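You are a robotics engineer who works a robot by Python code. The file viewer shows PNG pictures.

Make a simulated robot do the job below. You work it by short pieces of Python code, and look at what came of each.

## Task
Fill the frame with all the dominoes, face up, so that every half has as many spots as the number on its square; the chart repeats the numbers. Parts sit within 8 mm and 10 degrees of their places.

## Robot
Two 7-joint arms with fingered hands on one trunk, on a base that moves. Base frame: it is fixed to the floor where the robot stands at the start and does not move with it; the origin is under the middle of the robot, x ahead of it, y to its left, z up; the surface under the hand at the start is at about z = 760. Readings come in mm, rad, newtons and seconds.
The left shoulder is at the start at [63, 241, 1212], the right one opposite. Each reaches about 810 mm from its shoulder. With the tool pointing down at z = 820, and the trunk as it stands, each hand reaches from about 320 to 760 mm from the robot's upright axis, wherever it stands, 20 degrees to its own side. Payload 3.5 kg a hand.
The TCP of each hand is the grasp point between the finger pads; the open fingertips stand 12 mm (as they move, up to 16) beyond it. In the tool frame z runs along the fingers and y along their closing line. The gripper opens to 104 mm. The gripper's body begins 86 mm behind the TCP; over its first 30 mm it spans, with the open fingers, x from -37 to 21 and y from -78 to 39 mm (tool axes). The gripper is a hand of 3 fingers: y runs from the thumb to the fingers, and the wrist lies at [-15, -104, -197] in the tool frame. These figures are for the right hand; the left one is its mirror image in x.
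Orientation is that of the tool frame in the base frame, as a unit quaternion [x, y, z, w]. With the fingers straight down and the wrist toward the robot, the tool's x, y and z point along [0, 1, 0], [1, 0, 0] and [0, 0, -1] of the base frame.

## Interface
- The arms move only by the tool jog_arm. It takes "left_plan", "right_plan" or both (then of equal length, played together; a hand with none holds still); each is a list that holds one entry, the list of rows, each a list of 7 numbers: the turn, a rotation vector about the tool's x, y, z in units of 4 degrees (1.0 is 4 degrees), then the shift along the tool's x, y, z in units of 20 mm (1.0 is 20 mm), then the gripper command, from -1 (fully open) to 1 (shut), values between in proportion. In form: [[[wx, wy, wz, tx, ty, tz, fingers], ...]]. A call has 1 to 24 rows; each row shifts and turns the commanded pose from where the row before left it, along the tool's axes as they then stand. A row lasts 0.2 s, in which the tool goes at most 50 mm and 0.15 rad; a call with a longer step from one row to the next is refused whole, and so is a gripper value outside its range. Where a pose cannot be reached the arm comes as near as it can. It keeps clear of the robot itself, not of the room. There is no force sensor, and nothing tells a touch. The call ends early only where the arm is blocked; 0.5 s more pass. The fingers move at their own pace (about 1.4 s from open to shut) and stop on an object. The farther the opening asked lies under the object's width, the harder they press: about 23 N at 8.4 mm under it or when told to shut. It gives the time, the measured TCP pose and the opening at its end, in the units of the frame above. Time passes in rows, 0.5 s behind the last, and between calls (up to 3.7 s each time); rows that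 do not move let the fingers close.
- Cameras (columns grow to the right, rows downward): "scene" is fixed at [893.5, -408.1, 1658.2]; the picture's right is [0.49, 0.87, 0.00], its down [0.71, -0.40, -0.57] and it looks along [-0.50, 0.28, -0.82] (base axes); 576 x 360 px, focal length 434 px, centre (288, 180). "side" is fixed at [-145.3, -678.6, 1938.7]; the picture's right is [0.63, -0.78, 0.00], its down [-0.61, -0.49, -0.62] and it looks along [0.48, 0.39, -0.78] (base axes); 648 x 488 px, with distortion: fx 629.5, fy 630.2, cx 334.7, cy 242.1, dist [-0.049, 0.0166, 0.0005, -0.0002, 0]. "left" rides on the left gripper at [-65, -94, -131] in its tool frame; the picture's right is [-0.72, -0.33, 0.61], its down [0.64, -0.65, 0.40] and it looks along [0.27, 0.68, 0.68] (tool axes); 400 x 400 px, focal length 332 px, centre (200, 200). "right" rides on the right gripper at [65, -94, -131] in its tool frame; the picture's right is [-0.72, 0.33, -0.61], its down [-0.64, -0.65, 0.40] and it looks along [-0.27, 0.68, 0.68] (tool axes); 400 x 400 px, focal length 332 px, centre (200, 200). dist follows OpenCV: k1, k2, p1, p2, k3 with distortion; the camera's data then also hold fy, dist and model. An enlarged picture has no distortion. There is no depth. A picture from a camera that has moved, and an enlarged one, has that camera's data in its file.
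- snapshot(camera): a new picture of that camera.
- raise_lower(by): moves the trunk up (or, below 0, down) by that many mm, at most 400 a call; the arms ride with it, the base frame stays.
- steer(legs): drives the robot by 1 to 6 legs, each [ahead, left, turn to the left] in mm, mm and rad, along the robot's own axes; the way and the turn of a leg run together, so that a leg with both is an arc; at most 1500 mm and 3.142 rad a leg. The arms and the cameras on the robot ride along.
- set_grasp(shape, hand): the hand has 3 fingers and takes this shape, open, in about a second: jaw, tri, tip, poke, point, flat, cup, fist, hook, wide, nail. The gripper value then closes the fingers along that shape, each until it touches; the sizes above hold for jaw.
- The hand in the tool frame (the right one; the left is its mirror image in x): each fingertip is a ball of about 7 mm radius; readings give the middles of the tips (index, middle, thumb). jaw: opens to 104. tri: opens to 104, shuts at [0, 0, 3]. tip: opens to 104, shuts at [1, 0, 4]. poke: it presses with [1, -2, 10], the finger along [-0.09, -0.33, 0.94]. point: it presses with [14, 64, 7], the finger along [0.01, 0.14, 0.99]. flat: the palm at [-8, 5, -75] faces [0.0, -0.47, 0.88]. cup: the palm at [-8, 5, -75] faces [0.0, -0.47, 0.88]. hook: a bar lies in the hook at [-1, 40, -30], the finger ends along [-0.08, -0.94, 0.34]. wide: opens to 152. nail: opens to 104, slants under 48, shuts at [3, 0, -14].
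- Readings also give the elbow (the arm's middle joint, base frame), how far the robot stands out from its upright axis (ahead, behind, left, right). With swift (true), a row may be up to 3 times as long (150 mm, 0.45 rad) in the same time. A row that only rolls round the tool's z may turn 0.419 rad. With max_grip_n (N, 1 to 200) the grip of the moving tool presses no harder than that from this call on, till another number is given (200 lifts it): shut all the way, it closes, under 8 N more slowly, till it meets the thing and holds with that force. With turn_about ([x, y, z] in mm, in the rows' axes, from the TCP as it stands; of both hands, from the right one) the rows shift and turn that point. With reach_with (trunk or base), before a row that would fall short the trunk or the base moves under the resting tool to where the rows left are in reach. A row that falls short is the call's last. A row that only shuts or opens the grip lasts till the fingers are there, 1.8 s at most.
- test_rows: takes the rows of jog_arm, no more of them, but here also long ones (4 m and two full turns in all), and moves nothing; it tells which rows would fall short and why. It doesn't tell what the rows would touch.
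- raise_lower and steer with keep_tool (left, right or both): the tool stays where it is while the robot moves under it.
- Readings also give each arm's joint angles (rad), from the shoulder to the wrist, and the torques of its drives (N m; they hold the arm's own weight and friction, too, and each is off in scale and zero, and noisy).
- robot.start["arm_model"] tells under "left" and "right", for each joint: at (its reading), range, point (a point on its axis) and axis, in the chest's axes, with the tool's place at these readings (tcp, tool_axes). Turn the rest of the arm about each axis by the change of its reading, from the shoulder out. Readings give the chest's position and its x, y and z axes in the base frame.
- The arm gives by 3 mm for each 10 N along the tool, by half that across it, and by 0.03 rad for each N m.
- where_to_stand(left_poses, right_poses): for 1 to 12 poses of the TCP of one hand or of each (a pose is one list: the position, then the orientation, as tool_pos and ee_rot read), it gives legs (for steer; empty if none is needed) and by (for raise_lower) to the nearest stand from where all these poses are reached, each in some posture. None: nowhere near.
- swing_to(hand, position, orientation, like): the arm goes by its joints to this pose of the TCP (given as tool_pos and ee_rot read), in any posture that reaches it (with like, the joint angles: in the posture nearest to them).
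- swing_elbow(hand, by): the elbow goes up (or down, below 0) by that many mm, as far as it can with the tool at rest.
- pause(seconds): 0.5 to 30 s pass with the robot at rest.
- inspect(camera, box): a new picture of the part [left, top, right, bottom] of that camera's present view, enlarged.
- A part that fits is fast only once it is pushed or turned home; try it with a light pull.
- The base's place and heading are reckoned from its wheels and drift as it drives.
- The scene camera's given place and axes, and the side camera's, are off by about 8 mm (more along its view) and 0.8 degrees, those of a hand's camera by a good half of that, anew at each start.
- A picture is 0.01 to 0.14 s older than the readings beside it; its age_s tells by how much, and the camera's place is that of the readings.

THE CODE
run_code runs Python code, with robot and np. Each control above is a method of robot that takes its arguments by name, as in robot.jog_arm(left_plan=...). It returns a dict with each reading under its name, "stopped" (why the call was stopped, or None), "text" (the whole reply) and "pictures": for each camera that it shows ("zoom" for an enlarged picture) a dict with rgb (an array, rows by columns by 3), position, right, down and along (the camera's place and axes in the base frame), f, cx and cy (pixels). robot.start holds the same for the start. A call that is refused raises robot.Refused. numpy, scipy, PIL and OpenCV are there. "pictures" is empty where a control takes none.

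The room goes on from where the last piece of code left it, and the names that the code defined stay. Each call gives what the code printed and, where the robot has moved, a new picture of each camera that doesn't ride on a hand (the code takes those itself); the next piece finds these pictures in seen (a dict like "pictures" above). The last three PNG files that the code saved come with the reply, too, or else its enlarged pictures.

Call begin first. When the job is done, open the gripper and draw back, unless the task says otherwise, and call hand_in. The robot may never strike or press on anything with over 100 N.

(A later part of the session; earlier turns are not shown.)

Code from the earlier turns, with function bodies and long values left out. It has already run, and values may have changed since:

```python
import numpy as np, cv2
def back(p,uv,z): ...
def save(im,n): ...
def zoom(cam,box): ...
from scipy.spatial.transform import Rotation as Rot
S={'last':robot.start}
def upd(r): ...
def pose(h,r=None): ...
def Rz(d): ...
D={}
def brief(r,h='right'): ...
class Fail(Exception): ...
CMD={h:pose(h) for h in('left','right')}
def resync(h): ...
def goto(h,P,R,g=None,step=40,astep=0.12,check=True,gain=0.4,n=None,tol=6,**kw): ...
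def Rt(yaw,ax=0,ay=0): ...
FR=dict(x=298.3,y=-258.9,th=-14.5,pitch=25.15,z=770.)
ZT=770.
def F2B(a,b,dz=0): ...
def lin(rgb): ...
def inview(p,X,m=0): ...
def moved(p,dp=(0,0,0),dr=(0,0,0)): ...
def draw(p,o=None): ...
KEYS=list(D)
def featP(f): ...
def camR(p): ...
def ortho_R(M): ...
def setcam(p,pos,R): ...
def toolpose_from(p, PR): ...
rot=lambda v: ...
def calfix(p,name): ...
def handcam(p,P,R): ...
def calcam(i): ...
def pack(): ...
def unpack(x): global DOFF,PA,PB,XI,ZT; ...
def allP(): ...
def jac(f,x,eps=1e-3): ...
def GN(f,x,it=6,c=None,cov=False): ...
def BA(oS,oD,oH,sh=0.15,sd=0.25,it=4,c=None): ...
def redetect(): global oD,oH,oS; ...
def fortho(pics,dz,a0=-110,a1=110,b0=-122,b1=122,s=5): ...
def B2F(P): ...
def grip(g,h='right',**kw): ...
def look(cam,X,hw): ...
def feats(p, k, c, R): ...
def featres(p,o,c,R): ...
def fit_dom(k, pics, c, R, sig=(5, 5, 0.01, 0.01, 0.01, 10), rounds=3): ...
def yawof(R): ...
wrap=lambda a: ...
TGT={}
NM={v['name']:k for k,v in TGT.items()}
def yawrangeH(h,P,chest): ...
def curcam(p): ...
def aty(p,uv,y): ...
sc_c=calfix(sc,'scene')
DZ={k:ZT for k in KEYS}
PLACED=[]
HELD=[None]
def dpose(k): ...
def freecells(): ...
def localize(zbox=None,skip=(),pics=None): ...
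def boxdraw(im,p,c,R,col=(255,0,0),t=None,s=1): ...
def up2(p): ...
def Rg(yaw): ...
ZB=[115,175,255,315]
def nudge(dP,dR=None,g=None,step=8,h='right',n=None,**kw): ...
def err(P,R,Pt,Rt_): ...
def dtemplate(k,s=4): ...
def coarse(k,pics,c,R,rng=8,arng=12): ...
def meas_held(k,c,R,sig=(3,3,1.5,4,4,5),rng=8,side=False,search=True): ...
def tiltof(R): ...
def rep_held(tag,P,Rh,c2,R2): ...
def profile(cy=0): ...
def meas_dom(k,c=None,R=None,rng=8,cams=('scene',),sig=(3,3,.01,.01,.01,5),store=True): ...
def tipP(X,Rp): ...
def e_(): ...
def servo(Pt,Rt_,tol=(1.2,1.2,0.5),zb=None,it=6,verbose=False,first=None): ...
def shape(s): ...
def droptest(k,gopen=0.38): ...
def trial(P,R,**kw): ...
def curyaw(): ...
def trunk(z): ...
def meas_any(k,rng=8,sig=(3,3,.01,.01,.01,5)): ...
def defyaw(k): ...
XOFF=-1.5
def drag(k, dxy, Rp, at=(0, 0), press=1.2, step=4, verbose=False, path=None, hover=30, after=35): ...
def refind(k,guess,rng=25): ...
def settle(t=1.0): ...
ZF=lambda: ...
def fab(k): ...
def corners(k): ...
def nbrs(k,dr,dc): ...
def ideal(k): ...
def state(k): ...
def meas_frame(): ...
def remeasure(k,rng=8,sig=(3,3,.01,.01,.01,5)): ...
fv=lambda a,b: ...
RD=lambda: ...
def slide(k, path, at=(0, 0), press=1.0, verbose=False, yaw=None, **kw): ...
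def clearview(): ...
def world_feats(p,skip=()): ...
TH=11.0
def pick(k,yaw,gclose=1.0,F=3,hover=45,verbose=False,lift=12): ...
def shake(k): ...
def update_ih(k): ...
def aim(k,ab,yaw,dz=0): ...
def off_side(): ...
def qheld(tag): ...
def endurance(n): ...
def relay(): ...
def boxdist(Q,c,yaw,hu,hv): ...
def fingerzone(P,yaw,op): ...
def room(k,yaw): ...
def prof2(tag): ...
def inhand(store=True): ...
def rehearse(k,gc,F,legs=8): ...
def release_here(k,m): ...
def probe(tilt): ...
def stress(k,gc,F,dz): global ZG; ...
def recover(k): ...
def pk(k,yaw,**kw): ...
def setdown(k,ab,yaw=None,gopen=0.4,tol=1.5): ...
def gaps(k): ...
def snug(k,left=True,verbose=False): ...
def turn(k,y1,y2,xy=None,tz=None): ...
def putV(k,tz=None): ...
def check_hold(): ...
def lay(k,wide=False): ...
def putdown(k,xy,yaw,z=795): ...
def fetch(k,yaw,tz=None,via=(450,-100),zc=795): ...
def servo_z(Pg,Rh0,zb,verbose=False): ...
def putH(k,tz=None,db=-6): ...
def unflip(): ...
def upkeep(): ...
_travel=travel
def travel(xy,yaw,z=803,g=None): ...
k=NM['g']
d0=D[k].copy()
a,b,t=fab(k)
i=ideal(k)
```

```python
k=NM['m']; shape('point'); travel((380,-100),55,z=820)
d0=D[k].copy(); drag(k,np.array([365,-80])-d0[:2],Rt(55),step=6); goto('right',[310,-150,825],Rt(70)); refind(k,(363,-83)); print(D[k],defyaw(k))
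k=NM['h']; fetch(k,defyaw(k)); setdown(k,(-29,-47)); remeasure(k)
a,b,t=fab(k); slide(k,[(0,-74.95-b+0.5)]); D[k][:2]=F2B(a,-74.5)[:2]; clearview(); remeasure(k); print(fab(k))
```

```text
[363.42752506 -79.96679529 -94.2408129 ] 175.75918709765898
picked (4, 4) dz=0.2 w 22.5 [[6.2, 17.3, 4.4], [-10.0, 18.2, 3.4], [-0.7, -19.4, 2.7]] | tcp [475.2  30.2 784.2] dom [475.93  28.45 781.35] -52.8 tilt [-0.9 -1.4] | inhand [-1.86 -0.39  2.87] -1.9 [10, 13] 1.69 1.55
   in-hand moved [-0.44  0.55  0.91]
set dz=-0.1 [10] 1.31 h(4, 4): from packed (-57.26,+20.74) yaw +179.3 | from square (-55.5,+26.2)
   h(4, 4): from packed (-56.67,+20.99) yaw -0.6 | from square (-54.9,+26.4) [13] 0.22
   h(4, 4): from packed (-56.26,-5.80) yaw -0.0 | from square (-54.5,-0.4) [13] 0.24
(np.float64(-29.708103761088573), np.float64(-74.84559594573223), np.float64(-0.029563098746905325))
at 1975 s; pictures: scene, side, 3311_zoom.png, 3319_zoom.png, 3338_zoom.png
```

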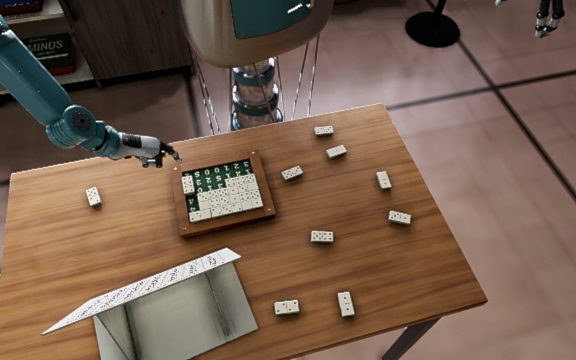

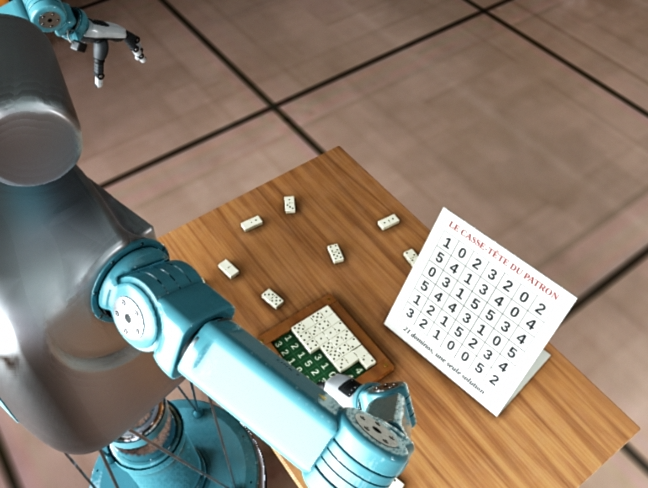

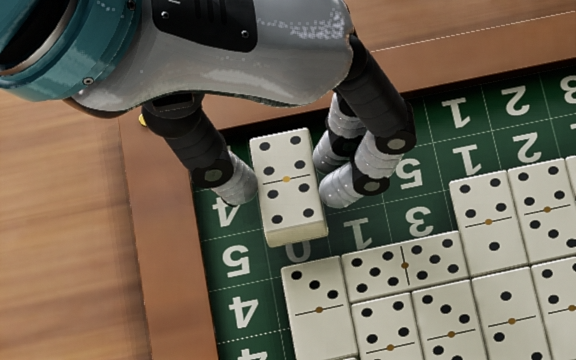

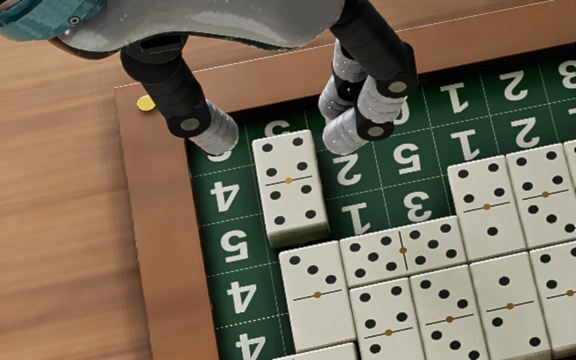

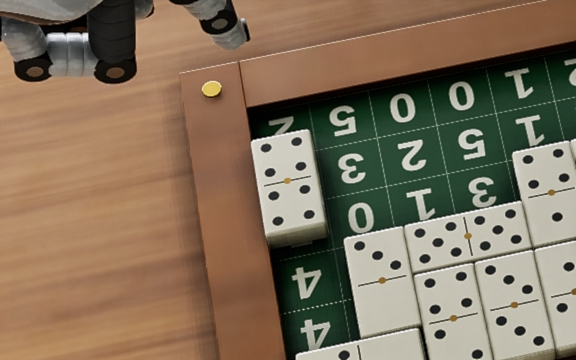

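```python
a,b,t=fab(k); i=ideal(k); slide(k,[(i[0]-a,2),(4,0)]); D[k][:2]=F2B(i[0],-74.5)[:2]; clearview(); remeasure(k); print(gaps(k))
def bring(k,xy,yaw,tz=None,tilt=0,via=(450,-80)):
    shape('point'); travel(via,yaw,z=822)
    if tz: trunk(tz)
    d0=D[k].copy(); drag(k,np.array(xy)-d0[:2],Rt(yaw,tilt),step=7)
    if tz: P=CMD['right'][0]; goto('right',[P[0],P[1],822],Rt(yaw)); trunk(1285)
    travel(np.array(xy)+[-70,-60],50,z=825); refind(k,np.array(xy)-3*Rz(yaw)[:2,0]); print('brought',k,D[k].round(1),'pick yaw',round(defyaw(k)),room(k,defyaw(k)))
def put_bottom(k):
    fetch(k,defyaw(k)); setdown(k,(-44,-24)); remeasure(k)
    a,b,t=fab(k); i=ideal(k); slide(k,[(-50.55-a,0),(0,i[1]-b-2),(4,4)]); D[k][:2]=F2B(i[0]-2,i[1]-1)[:2]; clearview(); remeasure(k)
    da,db,t=gaps(k)
    if max(da,db)>0.4 or abs(t)>0.7: snug(k)
k=NM['p']; bring(k,(452,-88),35,tz=1215); put_bottom(k)
```

```text
h(4, 4): from packed (-0.06,-3.20) yaw +0.2 | from square (+1.7,+2.2) [13] 0.22
(np.float64(0.06907369660282825), np.float64(3.0099075229150003), np.float64(0.2072463039860395))
brought (1, 3) [ 449.9  -89.4 -135.5] pick yaw 135 (np.float64(33.9), np.str_('m'))
Traceback (most recent call last):
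  File "code70", line 5, in pk
    return pick(k,yaw,gclose=0.128 if wide else 0.59,F=3,**kw)
  File "code48", line 22, in pick
    nudge((Pg+[0,0,14]-P)*0.7+[0,0,-12.8],Rh0@Rh.T,step=4); settle(0.7)
    ~~~~~^^^^^^^^^^^^^^^^^^^^^^^^^^^^^^^^^^^^^^^^^^^^^^^^^
  File "code23", line 4, in nudge
    return goto(h,P+np.array(dP,float),R if dR is None else dR@R,g=g,step=step,check=False,gain=0,n=n,tol=8,**kw)
  File "code12", line 27, in goto
    resync(h); raise Fail(r['text'])
               ^^^^^^^^^^^^^^^^^^^^^
Fail: time: 2024.4
left_tool_pos: [449.0, 419.0, 1100.5]
left_ee_rot: [0.707, 0.708, 0.0, 0.0]
left_gripper_width: 103.9
left_shape: jaw
left_fingertips: [[-6.0, 58.3, 3.2], [10.9, 59.3, 4.3], [-0.4, -58.9, 2.2]]
left_joint angles: [0.38, 1.34, -0.099, 2.026, 1.164, -1.285, 0.487]
left_joint torques: [7.36, 9.86, 6.69, 0.29, 0.06, 0.8, 0.02]
left_elbow: [95.3, 530.1, 1223.9]
right_tool_pos: [448.1, -91.2, 776.9]
right_ee_rot: [-0.379, 0.926, 0.0, -0.004]
right_gripper_width: 38.7
right_shape: jaw
right_fingertips: [[6.1, 26.7, 3.9], [-11.4, 27.6, 4.4], [-0.4, -28.0, 2.6]]
right_joint angles: [1.035, -0.056, -1.133, 0.211, 1.543, -1.445, -2.246]
right_joint torques: [9.27, -0.8, 1.35, 2.23, 0.31, -0.29, 0.02]
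right_elbow: [299.5, -195.6, 1121.9]
right hand out of reach, approached as far as the arm can: row 4 (row 4: the arm is stretched; short by 5.0 mm and 0.0 rad)
right joints allow a turn about the tool's z of: [0.0, 0.0]
trunk travel left (down, up): [-379.0, 375.0]
robot x, y, heading: [-1.5, 0.8, -0.001]
stands out: [581.0, 240.0, 604.0, 299.0]
chest position: [27.2, 0.8, 1285.3]
chest axes: [[0.9973, 0.0, -0.0736], [0.0, 1.0, -0.0003], [0.0736, 0.0003, 0.9973]]
at 2024 s; pictures: scene, side, 3386_zoom.png, 3387_zoom.png, 3397_zoom.png
```

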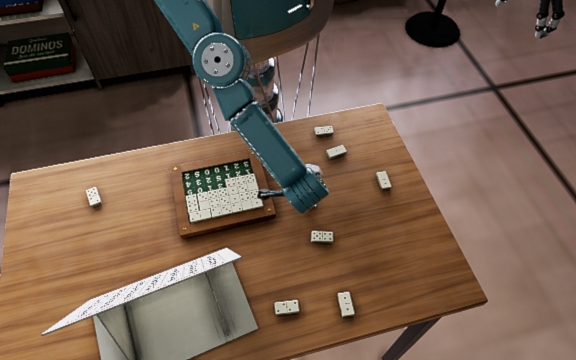

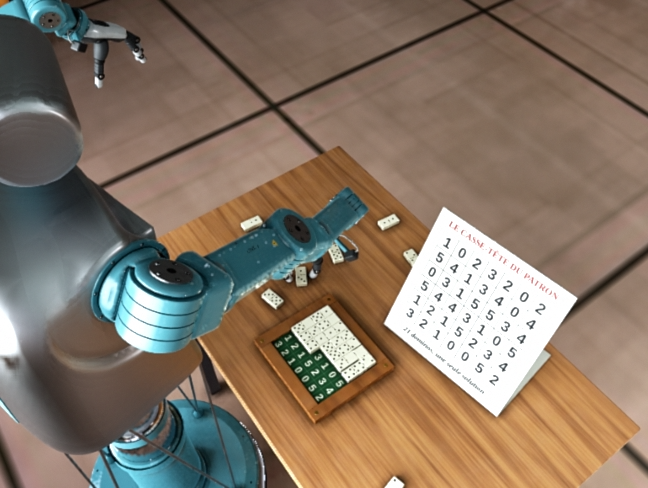

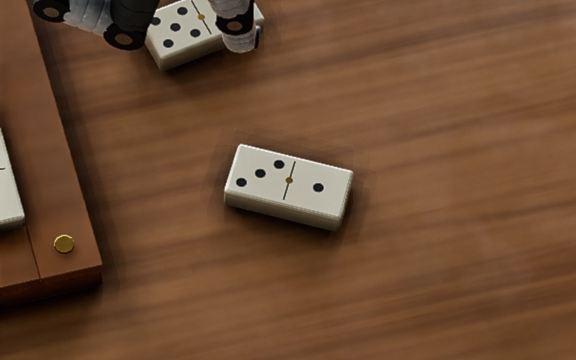

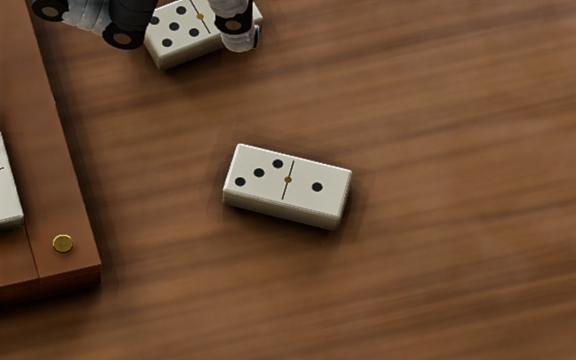

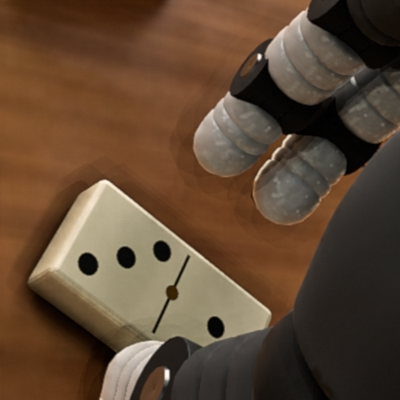

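```python
P=CMD['right'][0]; goto('right',[P[0],P[1],806],CMD['right'][1],step=8); trunk(1230)
pk(k,defyaw(k),hover=28); travel((420,-110),100,z=797); trunk(1285); check_hold()
def finish_bottom(k):
    setdown(k,(-44,-24)); remeasure(k)
    a,b,t=fab(k); i=ideal(k); slide(k,[(-50.55-a,0),(0,i[1]-b-2),(4,4)]); D[k][:2]=F2B(i[0]-2,i[1]-1)[:2]; clearview(); remeasure(k)
    da,db,t=gaps(k)
    if max(da,db)>0.4 or abs(t)>0.7: snug(k)
finish_bottom(k)
```

```text
picked (1, 3) dz=0.0 w 22.3 [[6.3, 15.6, 5.2], [-11.0, 18.0, 4.0], [-0.3, -19.5, 2.6]] | tcp [448.6 -90.3 783. ] dom [450.64 -90.93 780.04] -133.0 tilt [1.6 1.8] | inhand [-1.04 -1.9   2.98] -2.4 [8, 0] 0.13 0.83
   in-hand moved [-0.95  1.11  2.  ]
set dz=-0.2 [12] 0.59 p(1, 3): from packed (+1.30,-99.31) yaw -0.0 | from square (+5.5,-98.8)
   p(1, 3): from packed (+1.41,-99.24) yaw +0.6 | from square (+5.6,-98.8) [9] 0.38
   p(1, 3): from packed (-1.17,-2.26) yaw +0.2 | from square (+3.0,-1.8) [9] 0.32
   p(1, 3): from packed (-0.14,-0.02) yaw +0.0 | from square (+4.1,+0.5) [9] 0.28
at 2092 s; pictures: scene, side, 3465_zoom.png, 3487_zoom.png, 3504_zoom.png
```

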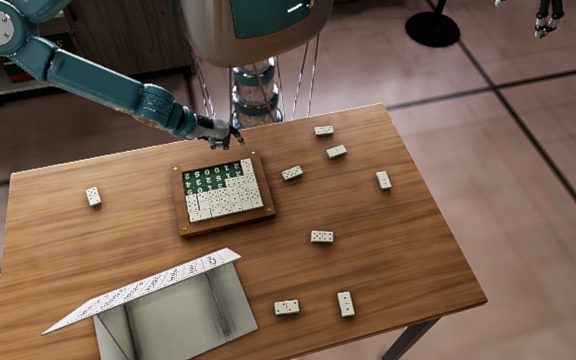

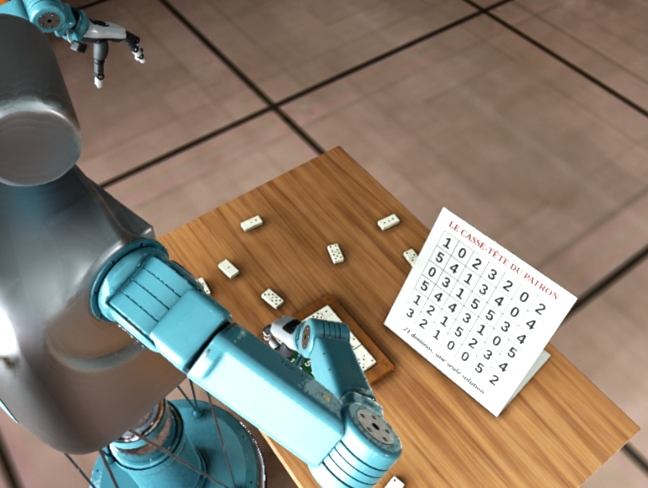

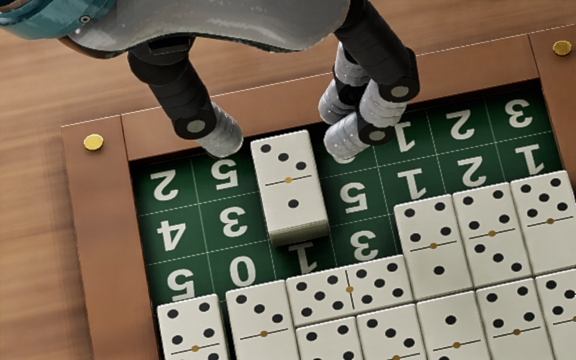

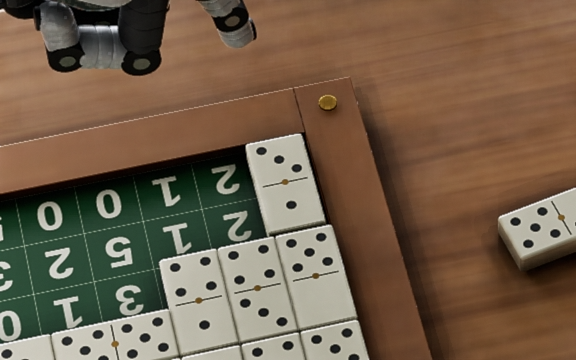

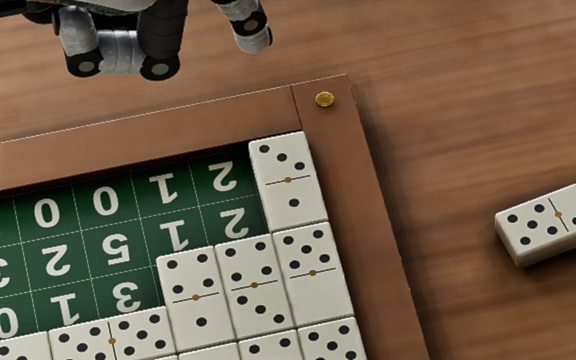

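```python
def bring(k,pts,yaw,tz=None,tilt=0,via=(450,-80)):
    shape('point'); travel(via,yaw,z=822)
    if tz: trunk(tz)
    pts=np.atleast_2d(np.array(pts,float)); xy=pts[-1]
    drag(k,None,Rt(yaw,tilt),step=7,path=list(np.diff(np.vstack([D[k][:2],pts]),axis=0)))
    if tz: P=CMD['right'][0]; goto('right',[P[0],P[1],822],Rt(yaw)); trunk(1285)
    travel(np.array(xy)+[-90,-30],50,z=825); refind(k,np.array(xy)-3*Rz(yaw)[:2,0]); print('brought',k,D[k].round(1),'pick yaw',round(defyaw(k)),room(k,defyaw(k)))
def finish_bottom(k,b0=-24):
    setdown(k,(-44,b0)); remeasure(k)
    a,b,t=fab(k); i=ideal(k); slide(k,[(-50.55-a,0),(0,i[1]-b-2),(2,9)]); D[k][:2]=F2B(i[0]-3,i[1]-1)[:2]; clearview(); remeasure(k)
    da,db,t=gaps(k)
    if db>0.4 or abs(t)>0.7: snug(k)
k=NM['q']; bring(k,(492,-215),-25,tz=1215,via=(470,-150)); fetch(k,defyaw(k)); finish_bottom(k)
k=NM['r']; bring(k,[(512,-185),(466,-98)],5,tz=1200,via=(500,-120)); fetch(k,defyaw(k)); finish_bottom(k,-26); print(meas_frame())
```

```text
brought (2, 2) [ 491.6 -213.3 -114.2] pick yaw -24 (np.float64(12.6), 'frame')
picked (2, 2) dz=0.1 w 21.8 [[4.3, 17.8, 3.3], [-10.8, 18.2, 3.9], [0.4, -19.7, 2.8]] | tcp [ 492.7 -212.   785. ] dom [ 491.18 -214.26  781.51] -113.2 tilt [-0.4 -0.3] | inhand [-2.66 -0.51  3.49] -1.1 [6, 0] 0.1 0.7
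   in-hand moved [-0.62  0.61  1.26]
set dz=0.7 [14] 0.75 q(2, 2): from packed (+1.48,-74.45) yaw +179.9 | from square (+5.7,-73.1)
   q(2, 2): from packed (+1.44,-74.70) yaw -0.4 | from square (+5.6,-73.4) [9] 0.27
   q(2, 2): from packed (-4.35,-0.04) yaw +0.0 | from square (-0.2,+1.3) [9] 0.23
brought (1, 1) [466.2 -96.6 -21.5] pick yaw 69 (np.float64(42.6), 'frame')
picked (1, 1) dz=0.0 w 22.4 [[5.2, 16.4, 3.8], [-10.4, 15.7, 3.3], [0.2, -18.6, 3.1]] | tcp [463.5 -95.3 783.8] dom [468.05 -97.92 781.61] -17.4 tilt [-12.4  -7.6] | inhand [-5.23 -0.77  2.18] -4.4 [0, 6] 0.21 0.67
Traceback (most recent call last):
  File "code70", line 15, in setdown
    Pt,Rh0,y=aim(k,ab,yaw); travel(Pt[:2],y,z=803)
                            ~~~~~~^^^^^^^^^^^^^^^^
  File "code79", line 17, in travel
    upkeep(); _travel(xy,yaw,z,g); upkeep()
              ~~~~~~~^^^^^^^^^^^^
  File "code70", line 12, in travel
    goto('right',[*(P[:2]+(np.array(xy)-P[:2])*i/n),z],Rg(y0+(yaw-y0)*i/n),g=g,step=9 if slow else 28,astep=0.06 if slow else 0.12); check_hold()
                                                                                                                                     ~~~~~~~~~~^^
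  File "code74", line 5, in check_hold
    if not ok or c[2]>t0[2]+1.5: save(S['z']['rgb'],'a.png'); raise Fail(f'hold? {ok} {c} width {S["last"]["right_gripper_width"]}')
                                                              ^^^^^^^^^^^^^^^^^^^^^^^^^^^^^^^^^^^^^^^^^^^^^^^^^^^^^^^^^^^^^^^^^^^^^^
Fail: hold? False [-2.19065156  2.47058044  2.04167864] width 19.2
at 2221 s; pictures: scene, side, a.png
```

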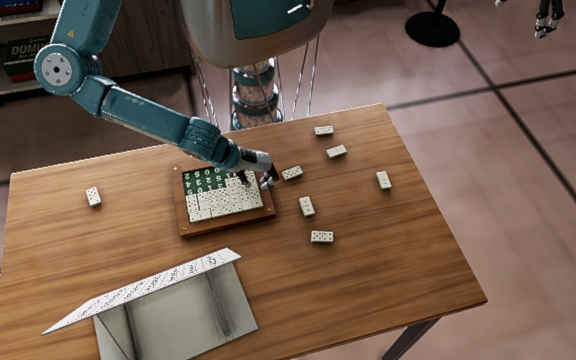

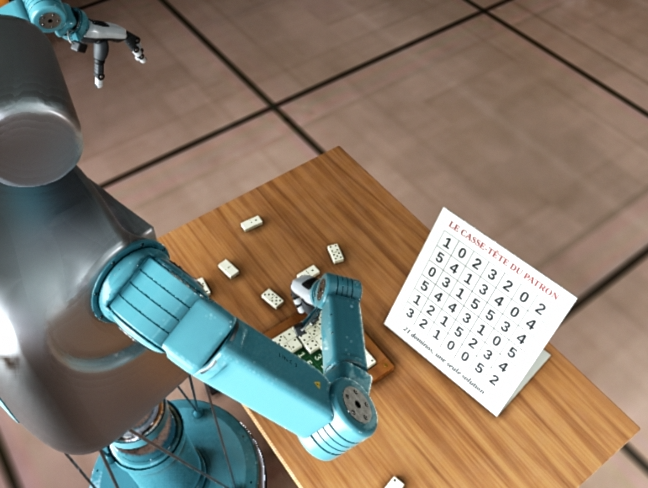

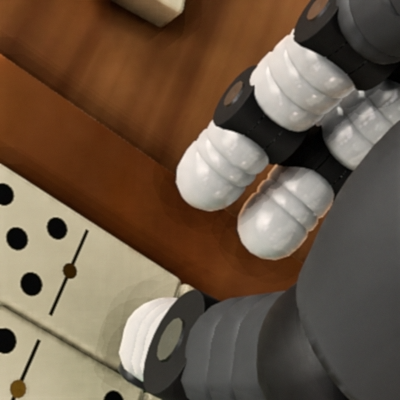

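```python
HELD[0]=None
save(np.hstack([up2(S['hp'][0]),cv2.resize(S['hp'][1]['rgb'],(1280,800))]),'a.png')
X=back(sc_c,(307,206),ZT); p=look('scene',X,50); save(up2(p),'b.png')
d0=D[k].copy(); meas_dom(k,X,Rz(d0[2]),rng=10); print(d0,D[k],S['inf']['n'],S['inf']['rms'])
import glob,os
print(sorted(glob.glob('*_zoom.png'),key=os.path.getmtime)[-12:])
```

```text
[466.19172741 -96.5569421  -21.45948534] [464.33856209 -98.22262862 -13.90477426] [7] 0.23
[]
at 2221 s; pictures: b.png
```

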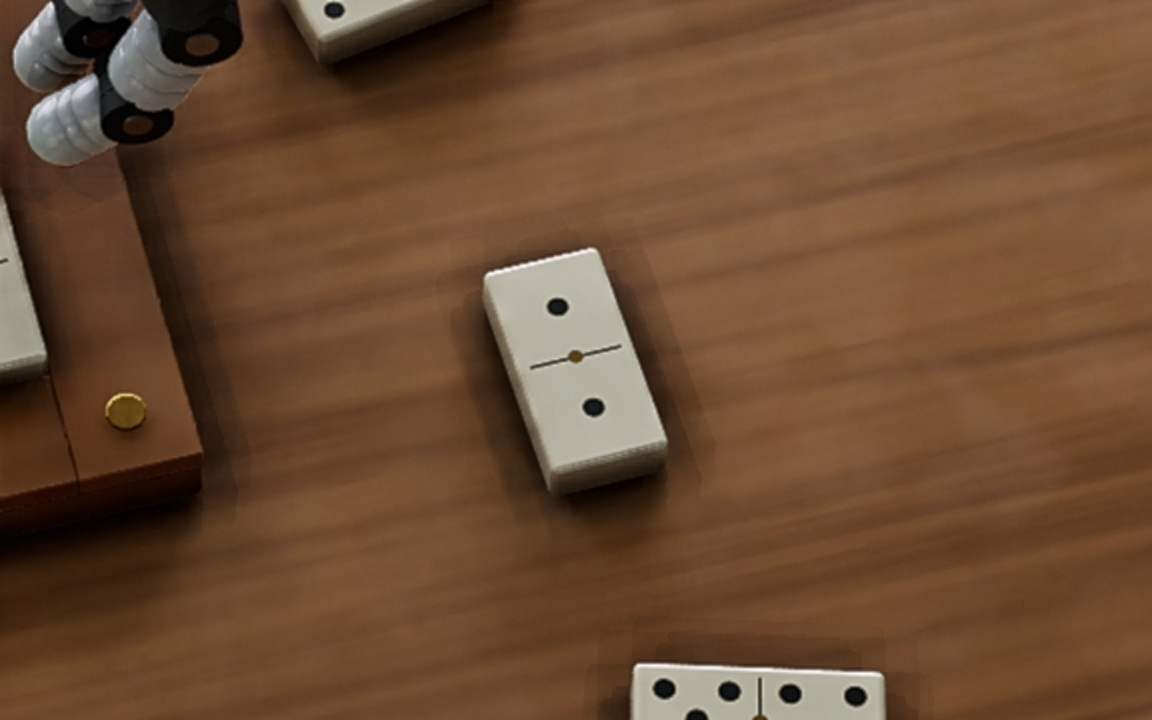

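View /workdir/runs/start0/a.png

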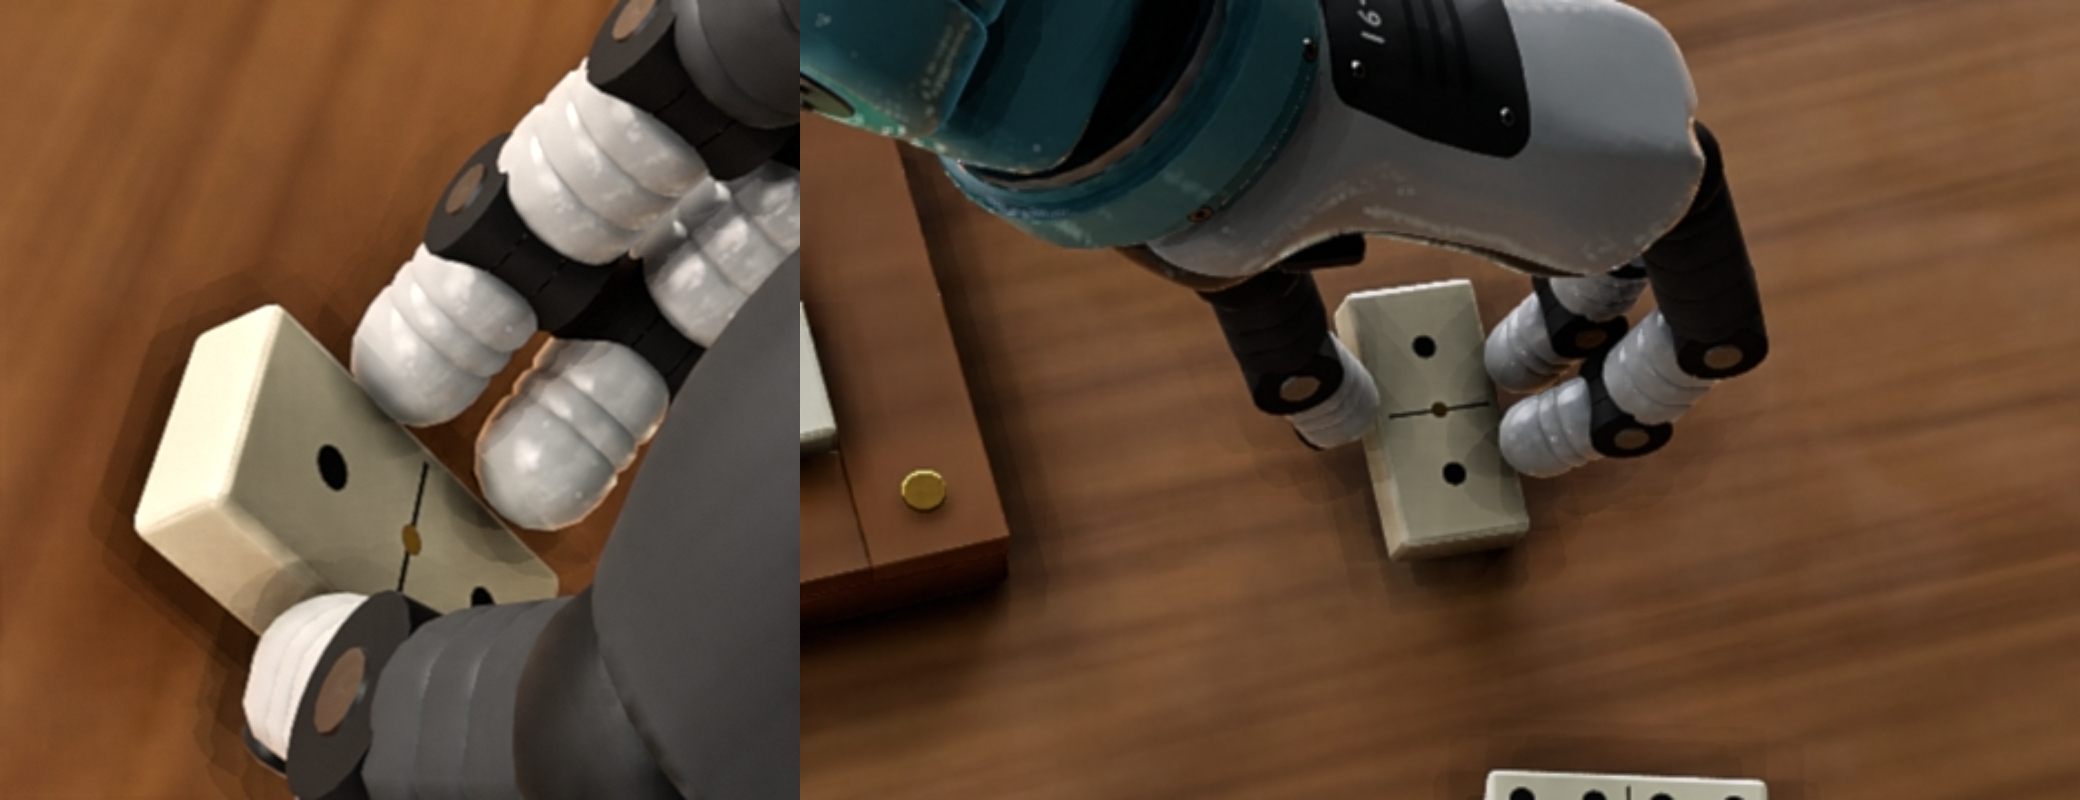

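```python
ZG=14.4
def ang(Ra,Rb): return np.degrees(Rot.from_matrix(Ra@Rb.T).as_rotvec())
def pk(k,yaw,hover=28,lift=12,tries=4):
    for n in range(tries):
        c,R=dpose(k); Rh0=Rg(yaw); Pg=np.array([c[0],c[1],DZ[k]-TH+ZG])-Rh0@[XOFF,0,0]
        if n==0: goto('right',Pg+[0,0,hover],Rh0,g=0.25)
        goto('right',Pg+[0,0,14],Rh0,g=0.25,step=10); settle(0.5)
        P,Rh=localize(ZB)
        if np.abs(P-Pg-[0,0,14]).max()>6: raise Fail(f'off {P-Pg}')
        nudge((Pg+[0,0,14]-P)*0.7+[0,0,-12.8],Rh0@Rh.T,step=4); settle(0.7)
        P,Rh=servo_z(Pg,Rh0,ZB); sgz=S['loc']['sg'][2]
        grip(0.59,max_grip_n=3); HELD[0]=k; settle(1.5)
        z=handcam(zoom('right',ZB),P,Rh); c1,R1,_=coarse(k,[z],c,R,5,7.5); c1,R1,inf=fit_dom(k,[z],c1,R1)
        t0,R0_=Rh.T@(c1-P),Rh.T@R1; S['ih']=(t0,R0_)
        nudge([0,0,5],step=1.2); settle(0.5)
        for s in(1,-2,2,-1): nudge(Rh0@[4*s,0,0],step=8)
        settle(0.5)
        z=handcam(zoom('right',ZB),np.zeros(3),np.eye(3)); t1,R1,inf=fit_dom(k,[z],t0,R0_,sig=(.7,.7,1,3,3,3))
        ok=inf['n'][0]>=3 and t1[2]-t0[2]<0.6 and np.abs(ang(R1,R0_)[:2]).max()<3.5
        msg=f"pick {k} dz={P[2]-Pg[2]:.1f}+-{sgz} seat {t0.round(1)} -> {t1.round(1)} turn {ang(R1,R0_).round(1)} n={inf['n']} w={S['last']['right_gripper_width']}"
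        if ok:
            P,Rh=pose('right'); m=meas_held(k,P+Rh@t1,Rh@R1,sig=(2,2,2,3,3,3),rng=4); S['ih']=(t1,R1)
            if min(S['inf']['n'])>=4 and S['inf']['rms']<2:
                t2=m[1].T@(m[2]-m[0]); msg+=f' two-cam {t2.round(1)} tilt {tiltof(m[3])}'; ok=t2[2]<4.9 and np.abs(tiltof(m[3])).max()<4
                S['ih']=(t2,m[1].T@m[3])
        print(msg,'OK' if ok else 'RETRY')
        if ok:
            if lift>5: nudge([0,0,lift-5],step=2)
            return
        nudge([0,0,-4.6],step=1.5); settle(.5); grip(0.25); HELD[0]=None; settle(.5); nudge([0,0,12],step=4); nudge([0,0,20],step=12)
        travel(D[k][:2]+[-15,0],60,z=810); meas_any(k); yaw=yaw+wrap(2*(D[k][2]+90-yaw))/2; travel(D[k][:2],yaw)
    raise Fail('no good pinch')
fetch(k,defyaw(k)); finish_bottom(k,-26); print(meas_frame())
```

```text
pick (1, 1) dz=0.2+-0.03 seat [-1.7  0.4  3.6] -> [-1.8  0.4  3.7] turn [0.2 1.6 0.1] n=[5] w=23.0 two-cam [-1.7  0.2  3.5] tilt [-1.8 -0.1] OK
set dz=0.5 [11] 0.87 r(1, 1): from packed (+1.48,-54.17) yaw +179.5 | from square (+5.7,-52.0)
   r(1, 1): from packed (+1.78,-54.49) yaw +0.3 | from square (+6.0,-52.4) [7] 0.31
   r(1, 1): from packed (-4.66,-0.08) yaw -0.0 | from square (-0.5,+2.0) [7] 0.27
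(11, array([-0.07, -0.03]))
at 2270 s; pictures: scene, side, 3724_zoom.png, 3745_zoom.png, 3746_zoom.png
```

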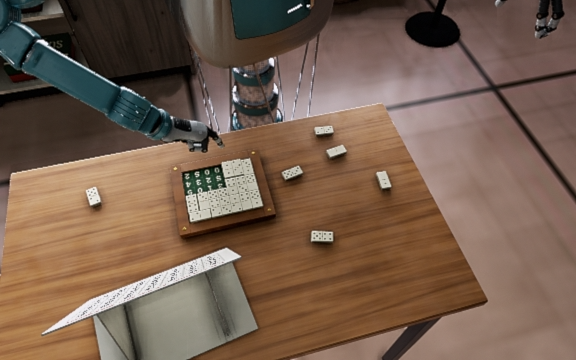

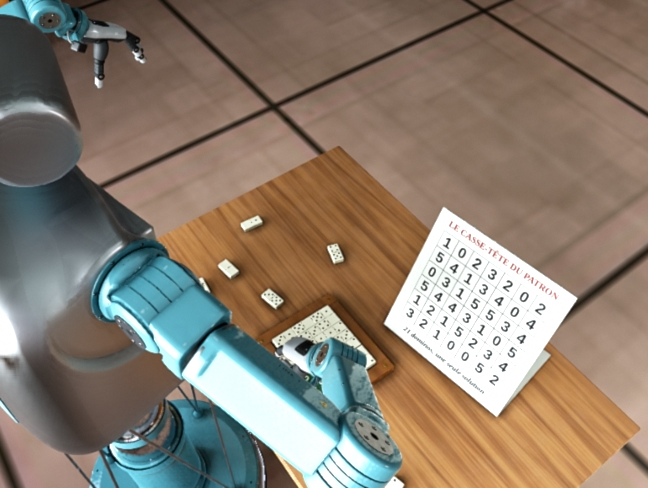

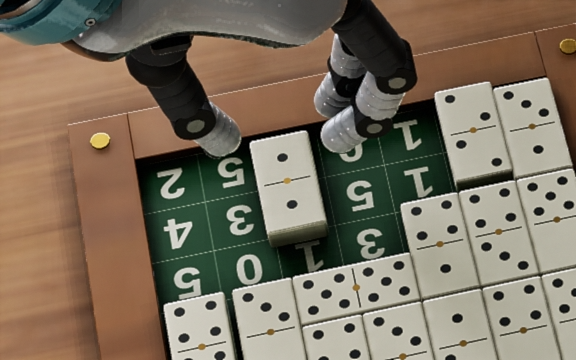

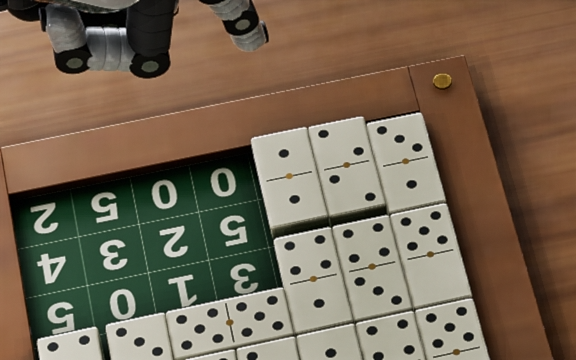

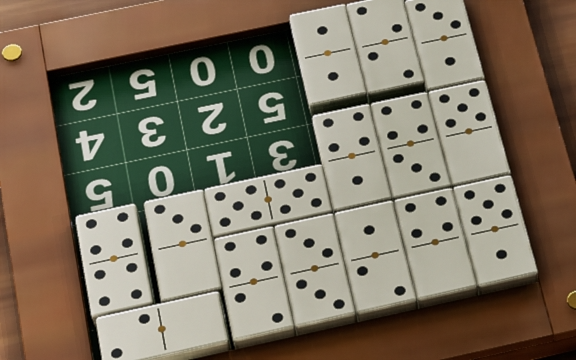

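```python
k=NM['m']; meas_dom(k); fetch(k,defyaw(k)); setdown(k,ideal(k)+[-6,-off_side()]); remeasure(k); snug(k)
k=NM['o']; print(defyaw(k)); fetch(k,defyaw(k),tz=1230); setdown(k,(-29,-49.5),tol=1.0); remeasure(k)
a,b,t=fab(k); i=ideal(k); slide(k,[(0,-74.85-b+0.5),(i[0]-a+3.5,0)]); D[k][:2]=F2B(i[0],-74.5)[:2]; clearview(); remeasure(k); print(fab(k),gaps(k)); remeasure(NM['h'])
```

```text
pick (3, 5) dz=-0.2+-0.04 seat [-2.4 -0.6  3.2] -> [-2.4 -0.7  3.3] turn [ 0.1  2.8 -0.1] n=[10] w=22.3 OK
set dz=1.1 [12] 1.11 m(3, 5): from packed (-7.15,-27.11) yaw -0.6 | from square (-3.8,-24.2)
   m(3, 5): from packed (-7.29,-27.28) yaw -0.7 | from square (-3.9,-24.3) [13] 0.26
   m(3, 5): from packed (-0.09,-0.10) yaw -0.0 | from square (+3.3,+2.8) [13] 0.3
-31.89462467837143
pick (4, 5) dz=-0.1+-0.15 seat [-1.4 -1.4  3.3] -> [-1.7 -1.7  3.5] turn [ 0.1 -0.1 -0.9] n=[9] w=20.4 OK
Traceback (most recent call last):
  File "code76", line 10, in fetch
    if tz: travel(via,min(max(yaw,10),80),z=zc); trunk(1285); check_hold()
           ~~~~~~^^^^^^^^^^^^^^^^^^^^^^^^^^^^^^
  File "code79", line 17, in travel
    upkeep(); _travel(xy,yaw,z,g); upkeep()
              ~~~~~~~^^^^^^^^^^^^
  File "code70", line 12, in travel
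    goto('right',[*(P[:2]+(np.array(xy)-P[:2])*i/n),z],Rg(y0+(yaw-y0)*i/n),g=g,step=9 if slow else 28,astep=0.06 if slow else 0.12); check_hold()
                                                                                                                                     ~~~~~~~~~~^^
  File "code74", line 5, in check_hold
    if not ok or c[2]>t0[2]+1.5: save(S['z']['rgb'],'a.png'); raise Fail(f'hold? {ok} {c} width {S["last"]["right_gripper_width"]}')
                                                              ^^^^^^^^^^^^^^^^^^^^^^^^^^^^^^^^^^^^^^^^^^^^^^^^^^^^^^^^^^^^^^^^^^^^^^
Fail: hold? False [-1.17554476 -0.94701227  3.51665336] width 20.3
at 2355 s; pictures: scene, side, a.png
```

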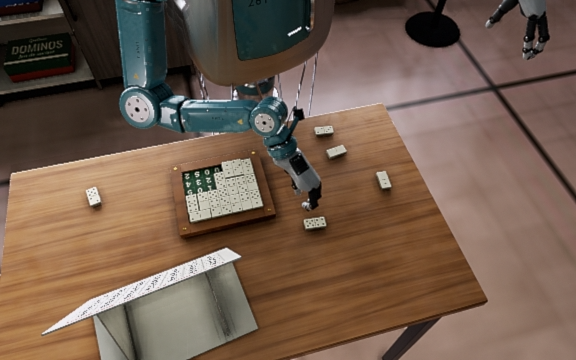

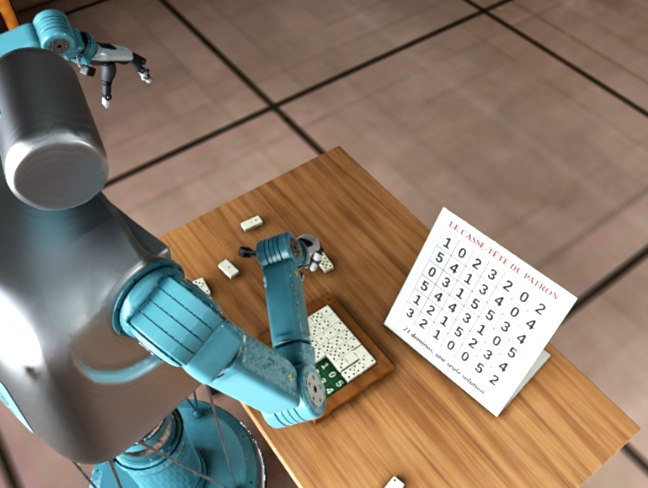

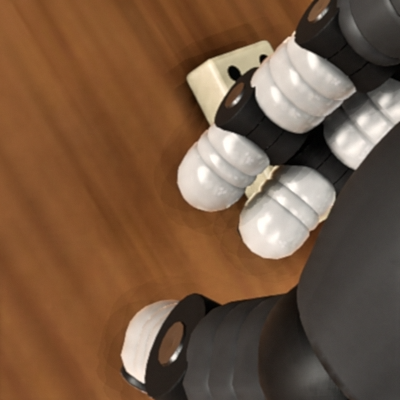

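```python
HELD[0]=None; travel((420,-130),50,z=815,g=0.25); trunk(1285)
refind(k,back(sc_c,(315,223),ZT)[:2],rng=12); print(D[k],defyaw(k),S['inf']['n'],S['inf']['rms'])
GATE=F2B(-35,165)[:2]; print(GATE)
def sweep_ok(k,x0,y1,x1,y2):
    for s in np.linspace(0,1,40):
        c=x0+(x1-x0)*s; y=y1+(y2-y1)*s; Q=np.vstack([fingerzone(c,y,30),c+np.array([[24,12],[24,-12],[-24,12],[-24,-12],[0,12],[0,-12]])@Rz(y-90)[:2,:2].T])
        d=min([boxdist(Q,D[j],D[j][2],24,12).min() for j in KEYS if j!=k and j not in PLACED]+[boxdist(Q,[FR['x'],FR['y']],FR['th'],99.5,112).min()])
        if d<7: raise Fail(f'sweep too tight {d:.1f} at {s:.2f}')
def creep(xy,yaw,z,step=4,astep=0.035):
    P=CMD['right'][0].copy(); y0=curyaw(); n=int(max(1,np.ceil(abs(yaw-y0)/(np.degrees(astep)*22)),np.ceil(np.linalg.norm(P[:2]-xy)/(step*22))))
    for i in range(1,n+1):
        goto('right',[*(P[:2]+(np.array(xy)-P[:2])*i/n),z],Rg(y0+(yaw-y0)*i/n),step=step,astep=astep,gain=0.15); check_hold()
def to_gate(k,yaw=None,y2=None,xy=None):
    yaw=defyaw(k) if yaw is None else yaw
    y2=FR['th']+90 if y2 is None else y2; xy=GATE if xy is None else np.array(xy,float)
    if room(k,yaw)[0]<3: raise Fail('no room')
    sweep_ok(k,D[k][:2],yaw,xy,y2)
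    shape('jaw'); travel(D[k][:2],yaw,g=0.25); pk(k,yaw,lift=5); creep(xy,y2,778.5,step=5)
def hoist(z=801):
    P=CMD['right'][0]; goto('right',[P[0],P[1],z],CMD['right'][1],step=2,check=False); check_hold()
def setdown(k,ab,yaw=None,gopen=0.4,tol=1.5):
    if yaw is None: yaw=FR['th']+(90 if TGT[k]['vert'] else 0)
    Pt,Rh0,y=aim(k,ab,yaw); hoist(); creep(Pt[:2],y,801)
    goto('right',Pt+[0,0,14],Rh0,step=2,check=False); settle(0.7)
    m=update_ih(k); Pt,Rh0,y=aim(k,ab,yaw); t,Rl=S['ih']
    P,Rh=servo(Pt+[0,0,14],Rh0,tol=(tol,tol,2),it=6,first=m[:2])
    nudge((Pt+[0,0,14]-P)*0.5+[0,0,-13.5],step=1.5); settle(0.7)
    P,Rh=localize(); dz=P[2]-Pt[2]
    if dz>1.2: nudge([0,0,-min(dz*0.7,1.5)],step=2); settle(0.7); P,Rh=localize(); dz=P[2]-Pt[2]
    if dz>2.5: raise Fail(f'set-down blocked {dz}')
    grip(gopen); HELD[0]=None; settle(0.5)
    nudge([0,0,14],step=4); nudge([0,0,22],step=15)
    c=P+Rh@t; DZ[k]=ZF(); D[k]=np.array([c[0],c[1],yawof(Rh@Rl)]); PLACED.append(k)
    print(f'set dz={dz:.1f}',S['loc']['n'],S['loc']['med'],state(k))
    if abs(yaw-FR['th']-90)>20: shape('point'); travel(F2B(ab[0]-25,ab[1]-70)[:2],FR['th']+90,z=820)
to_gate(k,xy=(365,-92)); setdown(k,(-29,-49.5),tol=1.0); remeasure(k)
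a,b,t=fab(k); i=ideal(k); slide(k,[(0,-74.85-b+0.5),(i[0]-a+3.5,0)]); D[k][:2]=F2B(i[0],-74.5)[:2]; clearview(); remeasure(k); print(fab(k),gaps(k)); remeasure(NM['h'])
```

```text
[ 512.83088458 -105.32922218 -110.42608878] -20.42608878067506 [14] 0.1
[333.83168847 -89.21484418]
pick (4, 5) dz=-0.1+-0.15 seat [-0.5 -0.1  3.3] -> [-0.4 -0.2  3.1] turn [ 0.6 -0.3  0.1] n=[9] w=22.4 OK
set dz=0.7 [11] 0.8 o(4, 5): from packed (-8.31,+18.82) yaw -0.0 | from square (-4.9,+24.2)
   o(4, 5): from packed (-8.03,+18.58) yaw +0.6 | from square (-4.7,+24.0) [14] 0.22
   o(4, 5): from packed (-0.27,-3.60) yaw +0.9 | from square (+3.1,+1.8) [14] 0.29
(np.float64(-21.7193725613848), np.float64(-72.64923326187194), np.float64(0.9331743550511362)) (np.float64(0.2077349597587954), np.float64(159.6508248180611), np.float64(0.9331743550511362))
   h(4, 4): from packed (-0.19,-3.53) yaw +0.9 | from square (+1.5,+1.9) [13] 0.19
at 2427 s; pictures: scene, side, 3961_zoom.png, 3981_zoom.png, 3982_zoom.png
```

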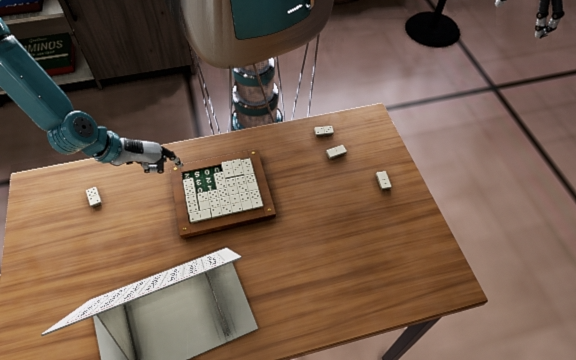

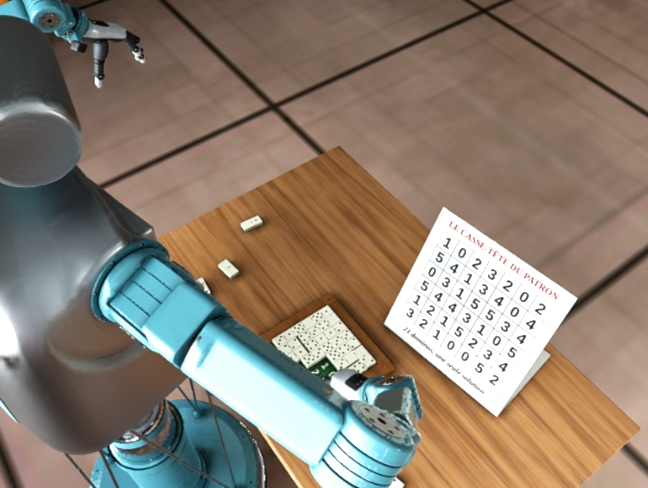

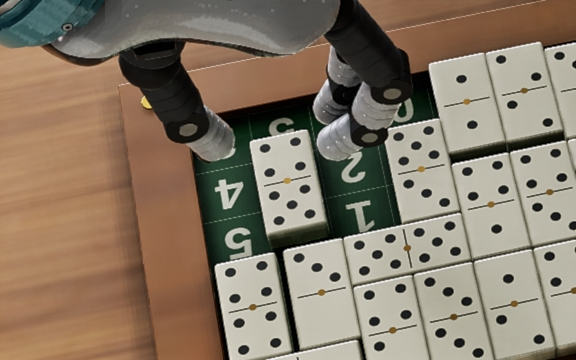

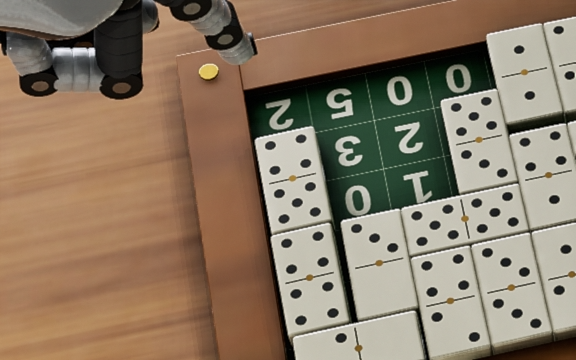

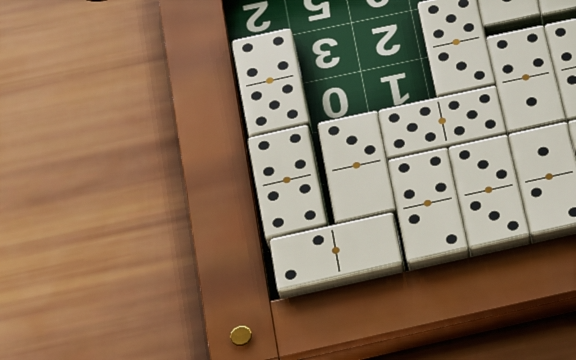

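```python
slide(k,[(1.5,-3.5)]); D[k][:2]=F2B(-21.5,-74.8)[:2]; clearview(); remeasure(k); print(corners(k).round(1),corners(NM['m']).round(1))
k=NM['n']; bring(k,(415,-75),45,tz=1230,via=(430,-60))
y1=defyaw(k)+180; to_gate(k,yaw=y1,y2=-60,xy=(420,-80)); lay(k)
```

```text
o(4, 5): from packed (-0.25,-5.38) yaw +1.0 | from square (+3.1,+0.0) [14] 0.25
[[  2.1 -62. ]
 [  2.5 -86. ]
 [-45.5 -86.8]
 [-45.9 -62.8]] [[  2.5  14.8]
 [  2.5  -9.2]
 [-45.5  -9.1]
 [-45.5  14.9]]
brought (0, 1) [413.8 -77.5 -20. ] pick yaw -110 (np.float64(42.9), 'frame')
pick (0, 1) dz=0.3+-0.42 seat [-0.3 -1.3  3.7] -> [-0.3 -1.5  3.9] turn [-0.2  0.   0.4] n=[4] w=19.5 two-cam [-0.7 -1.3  4.8] tilt [-0.2  1.2] OK
laid (0, 1) [ 419.2  -78.1 -148.4] pick yaw 122 [6]
at 2508 s; pictures: scene, side, 4073_zoom.png, 4076_zoom.png, 4092_zoom.png
```

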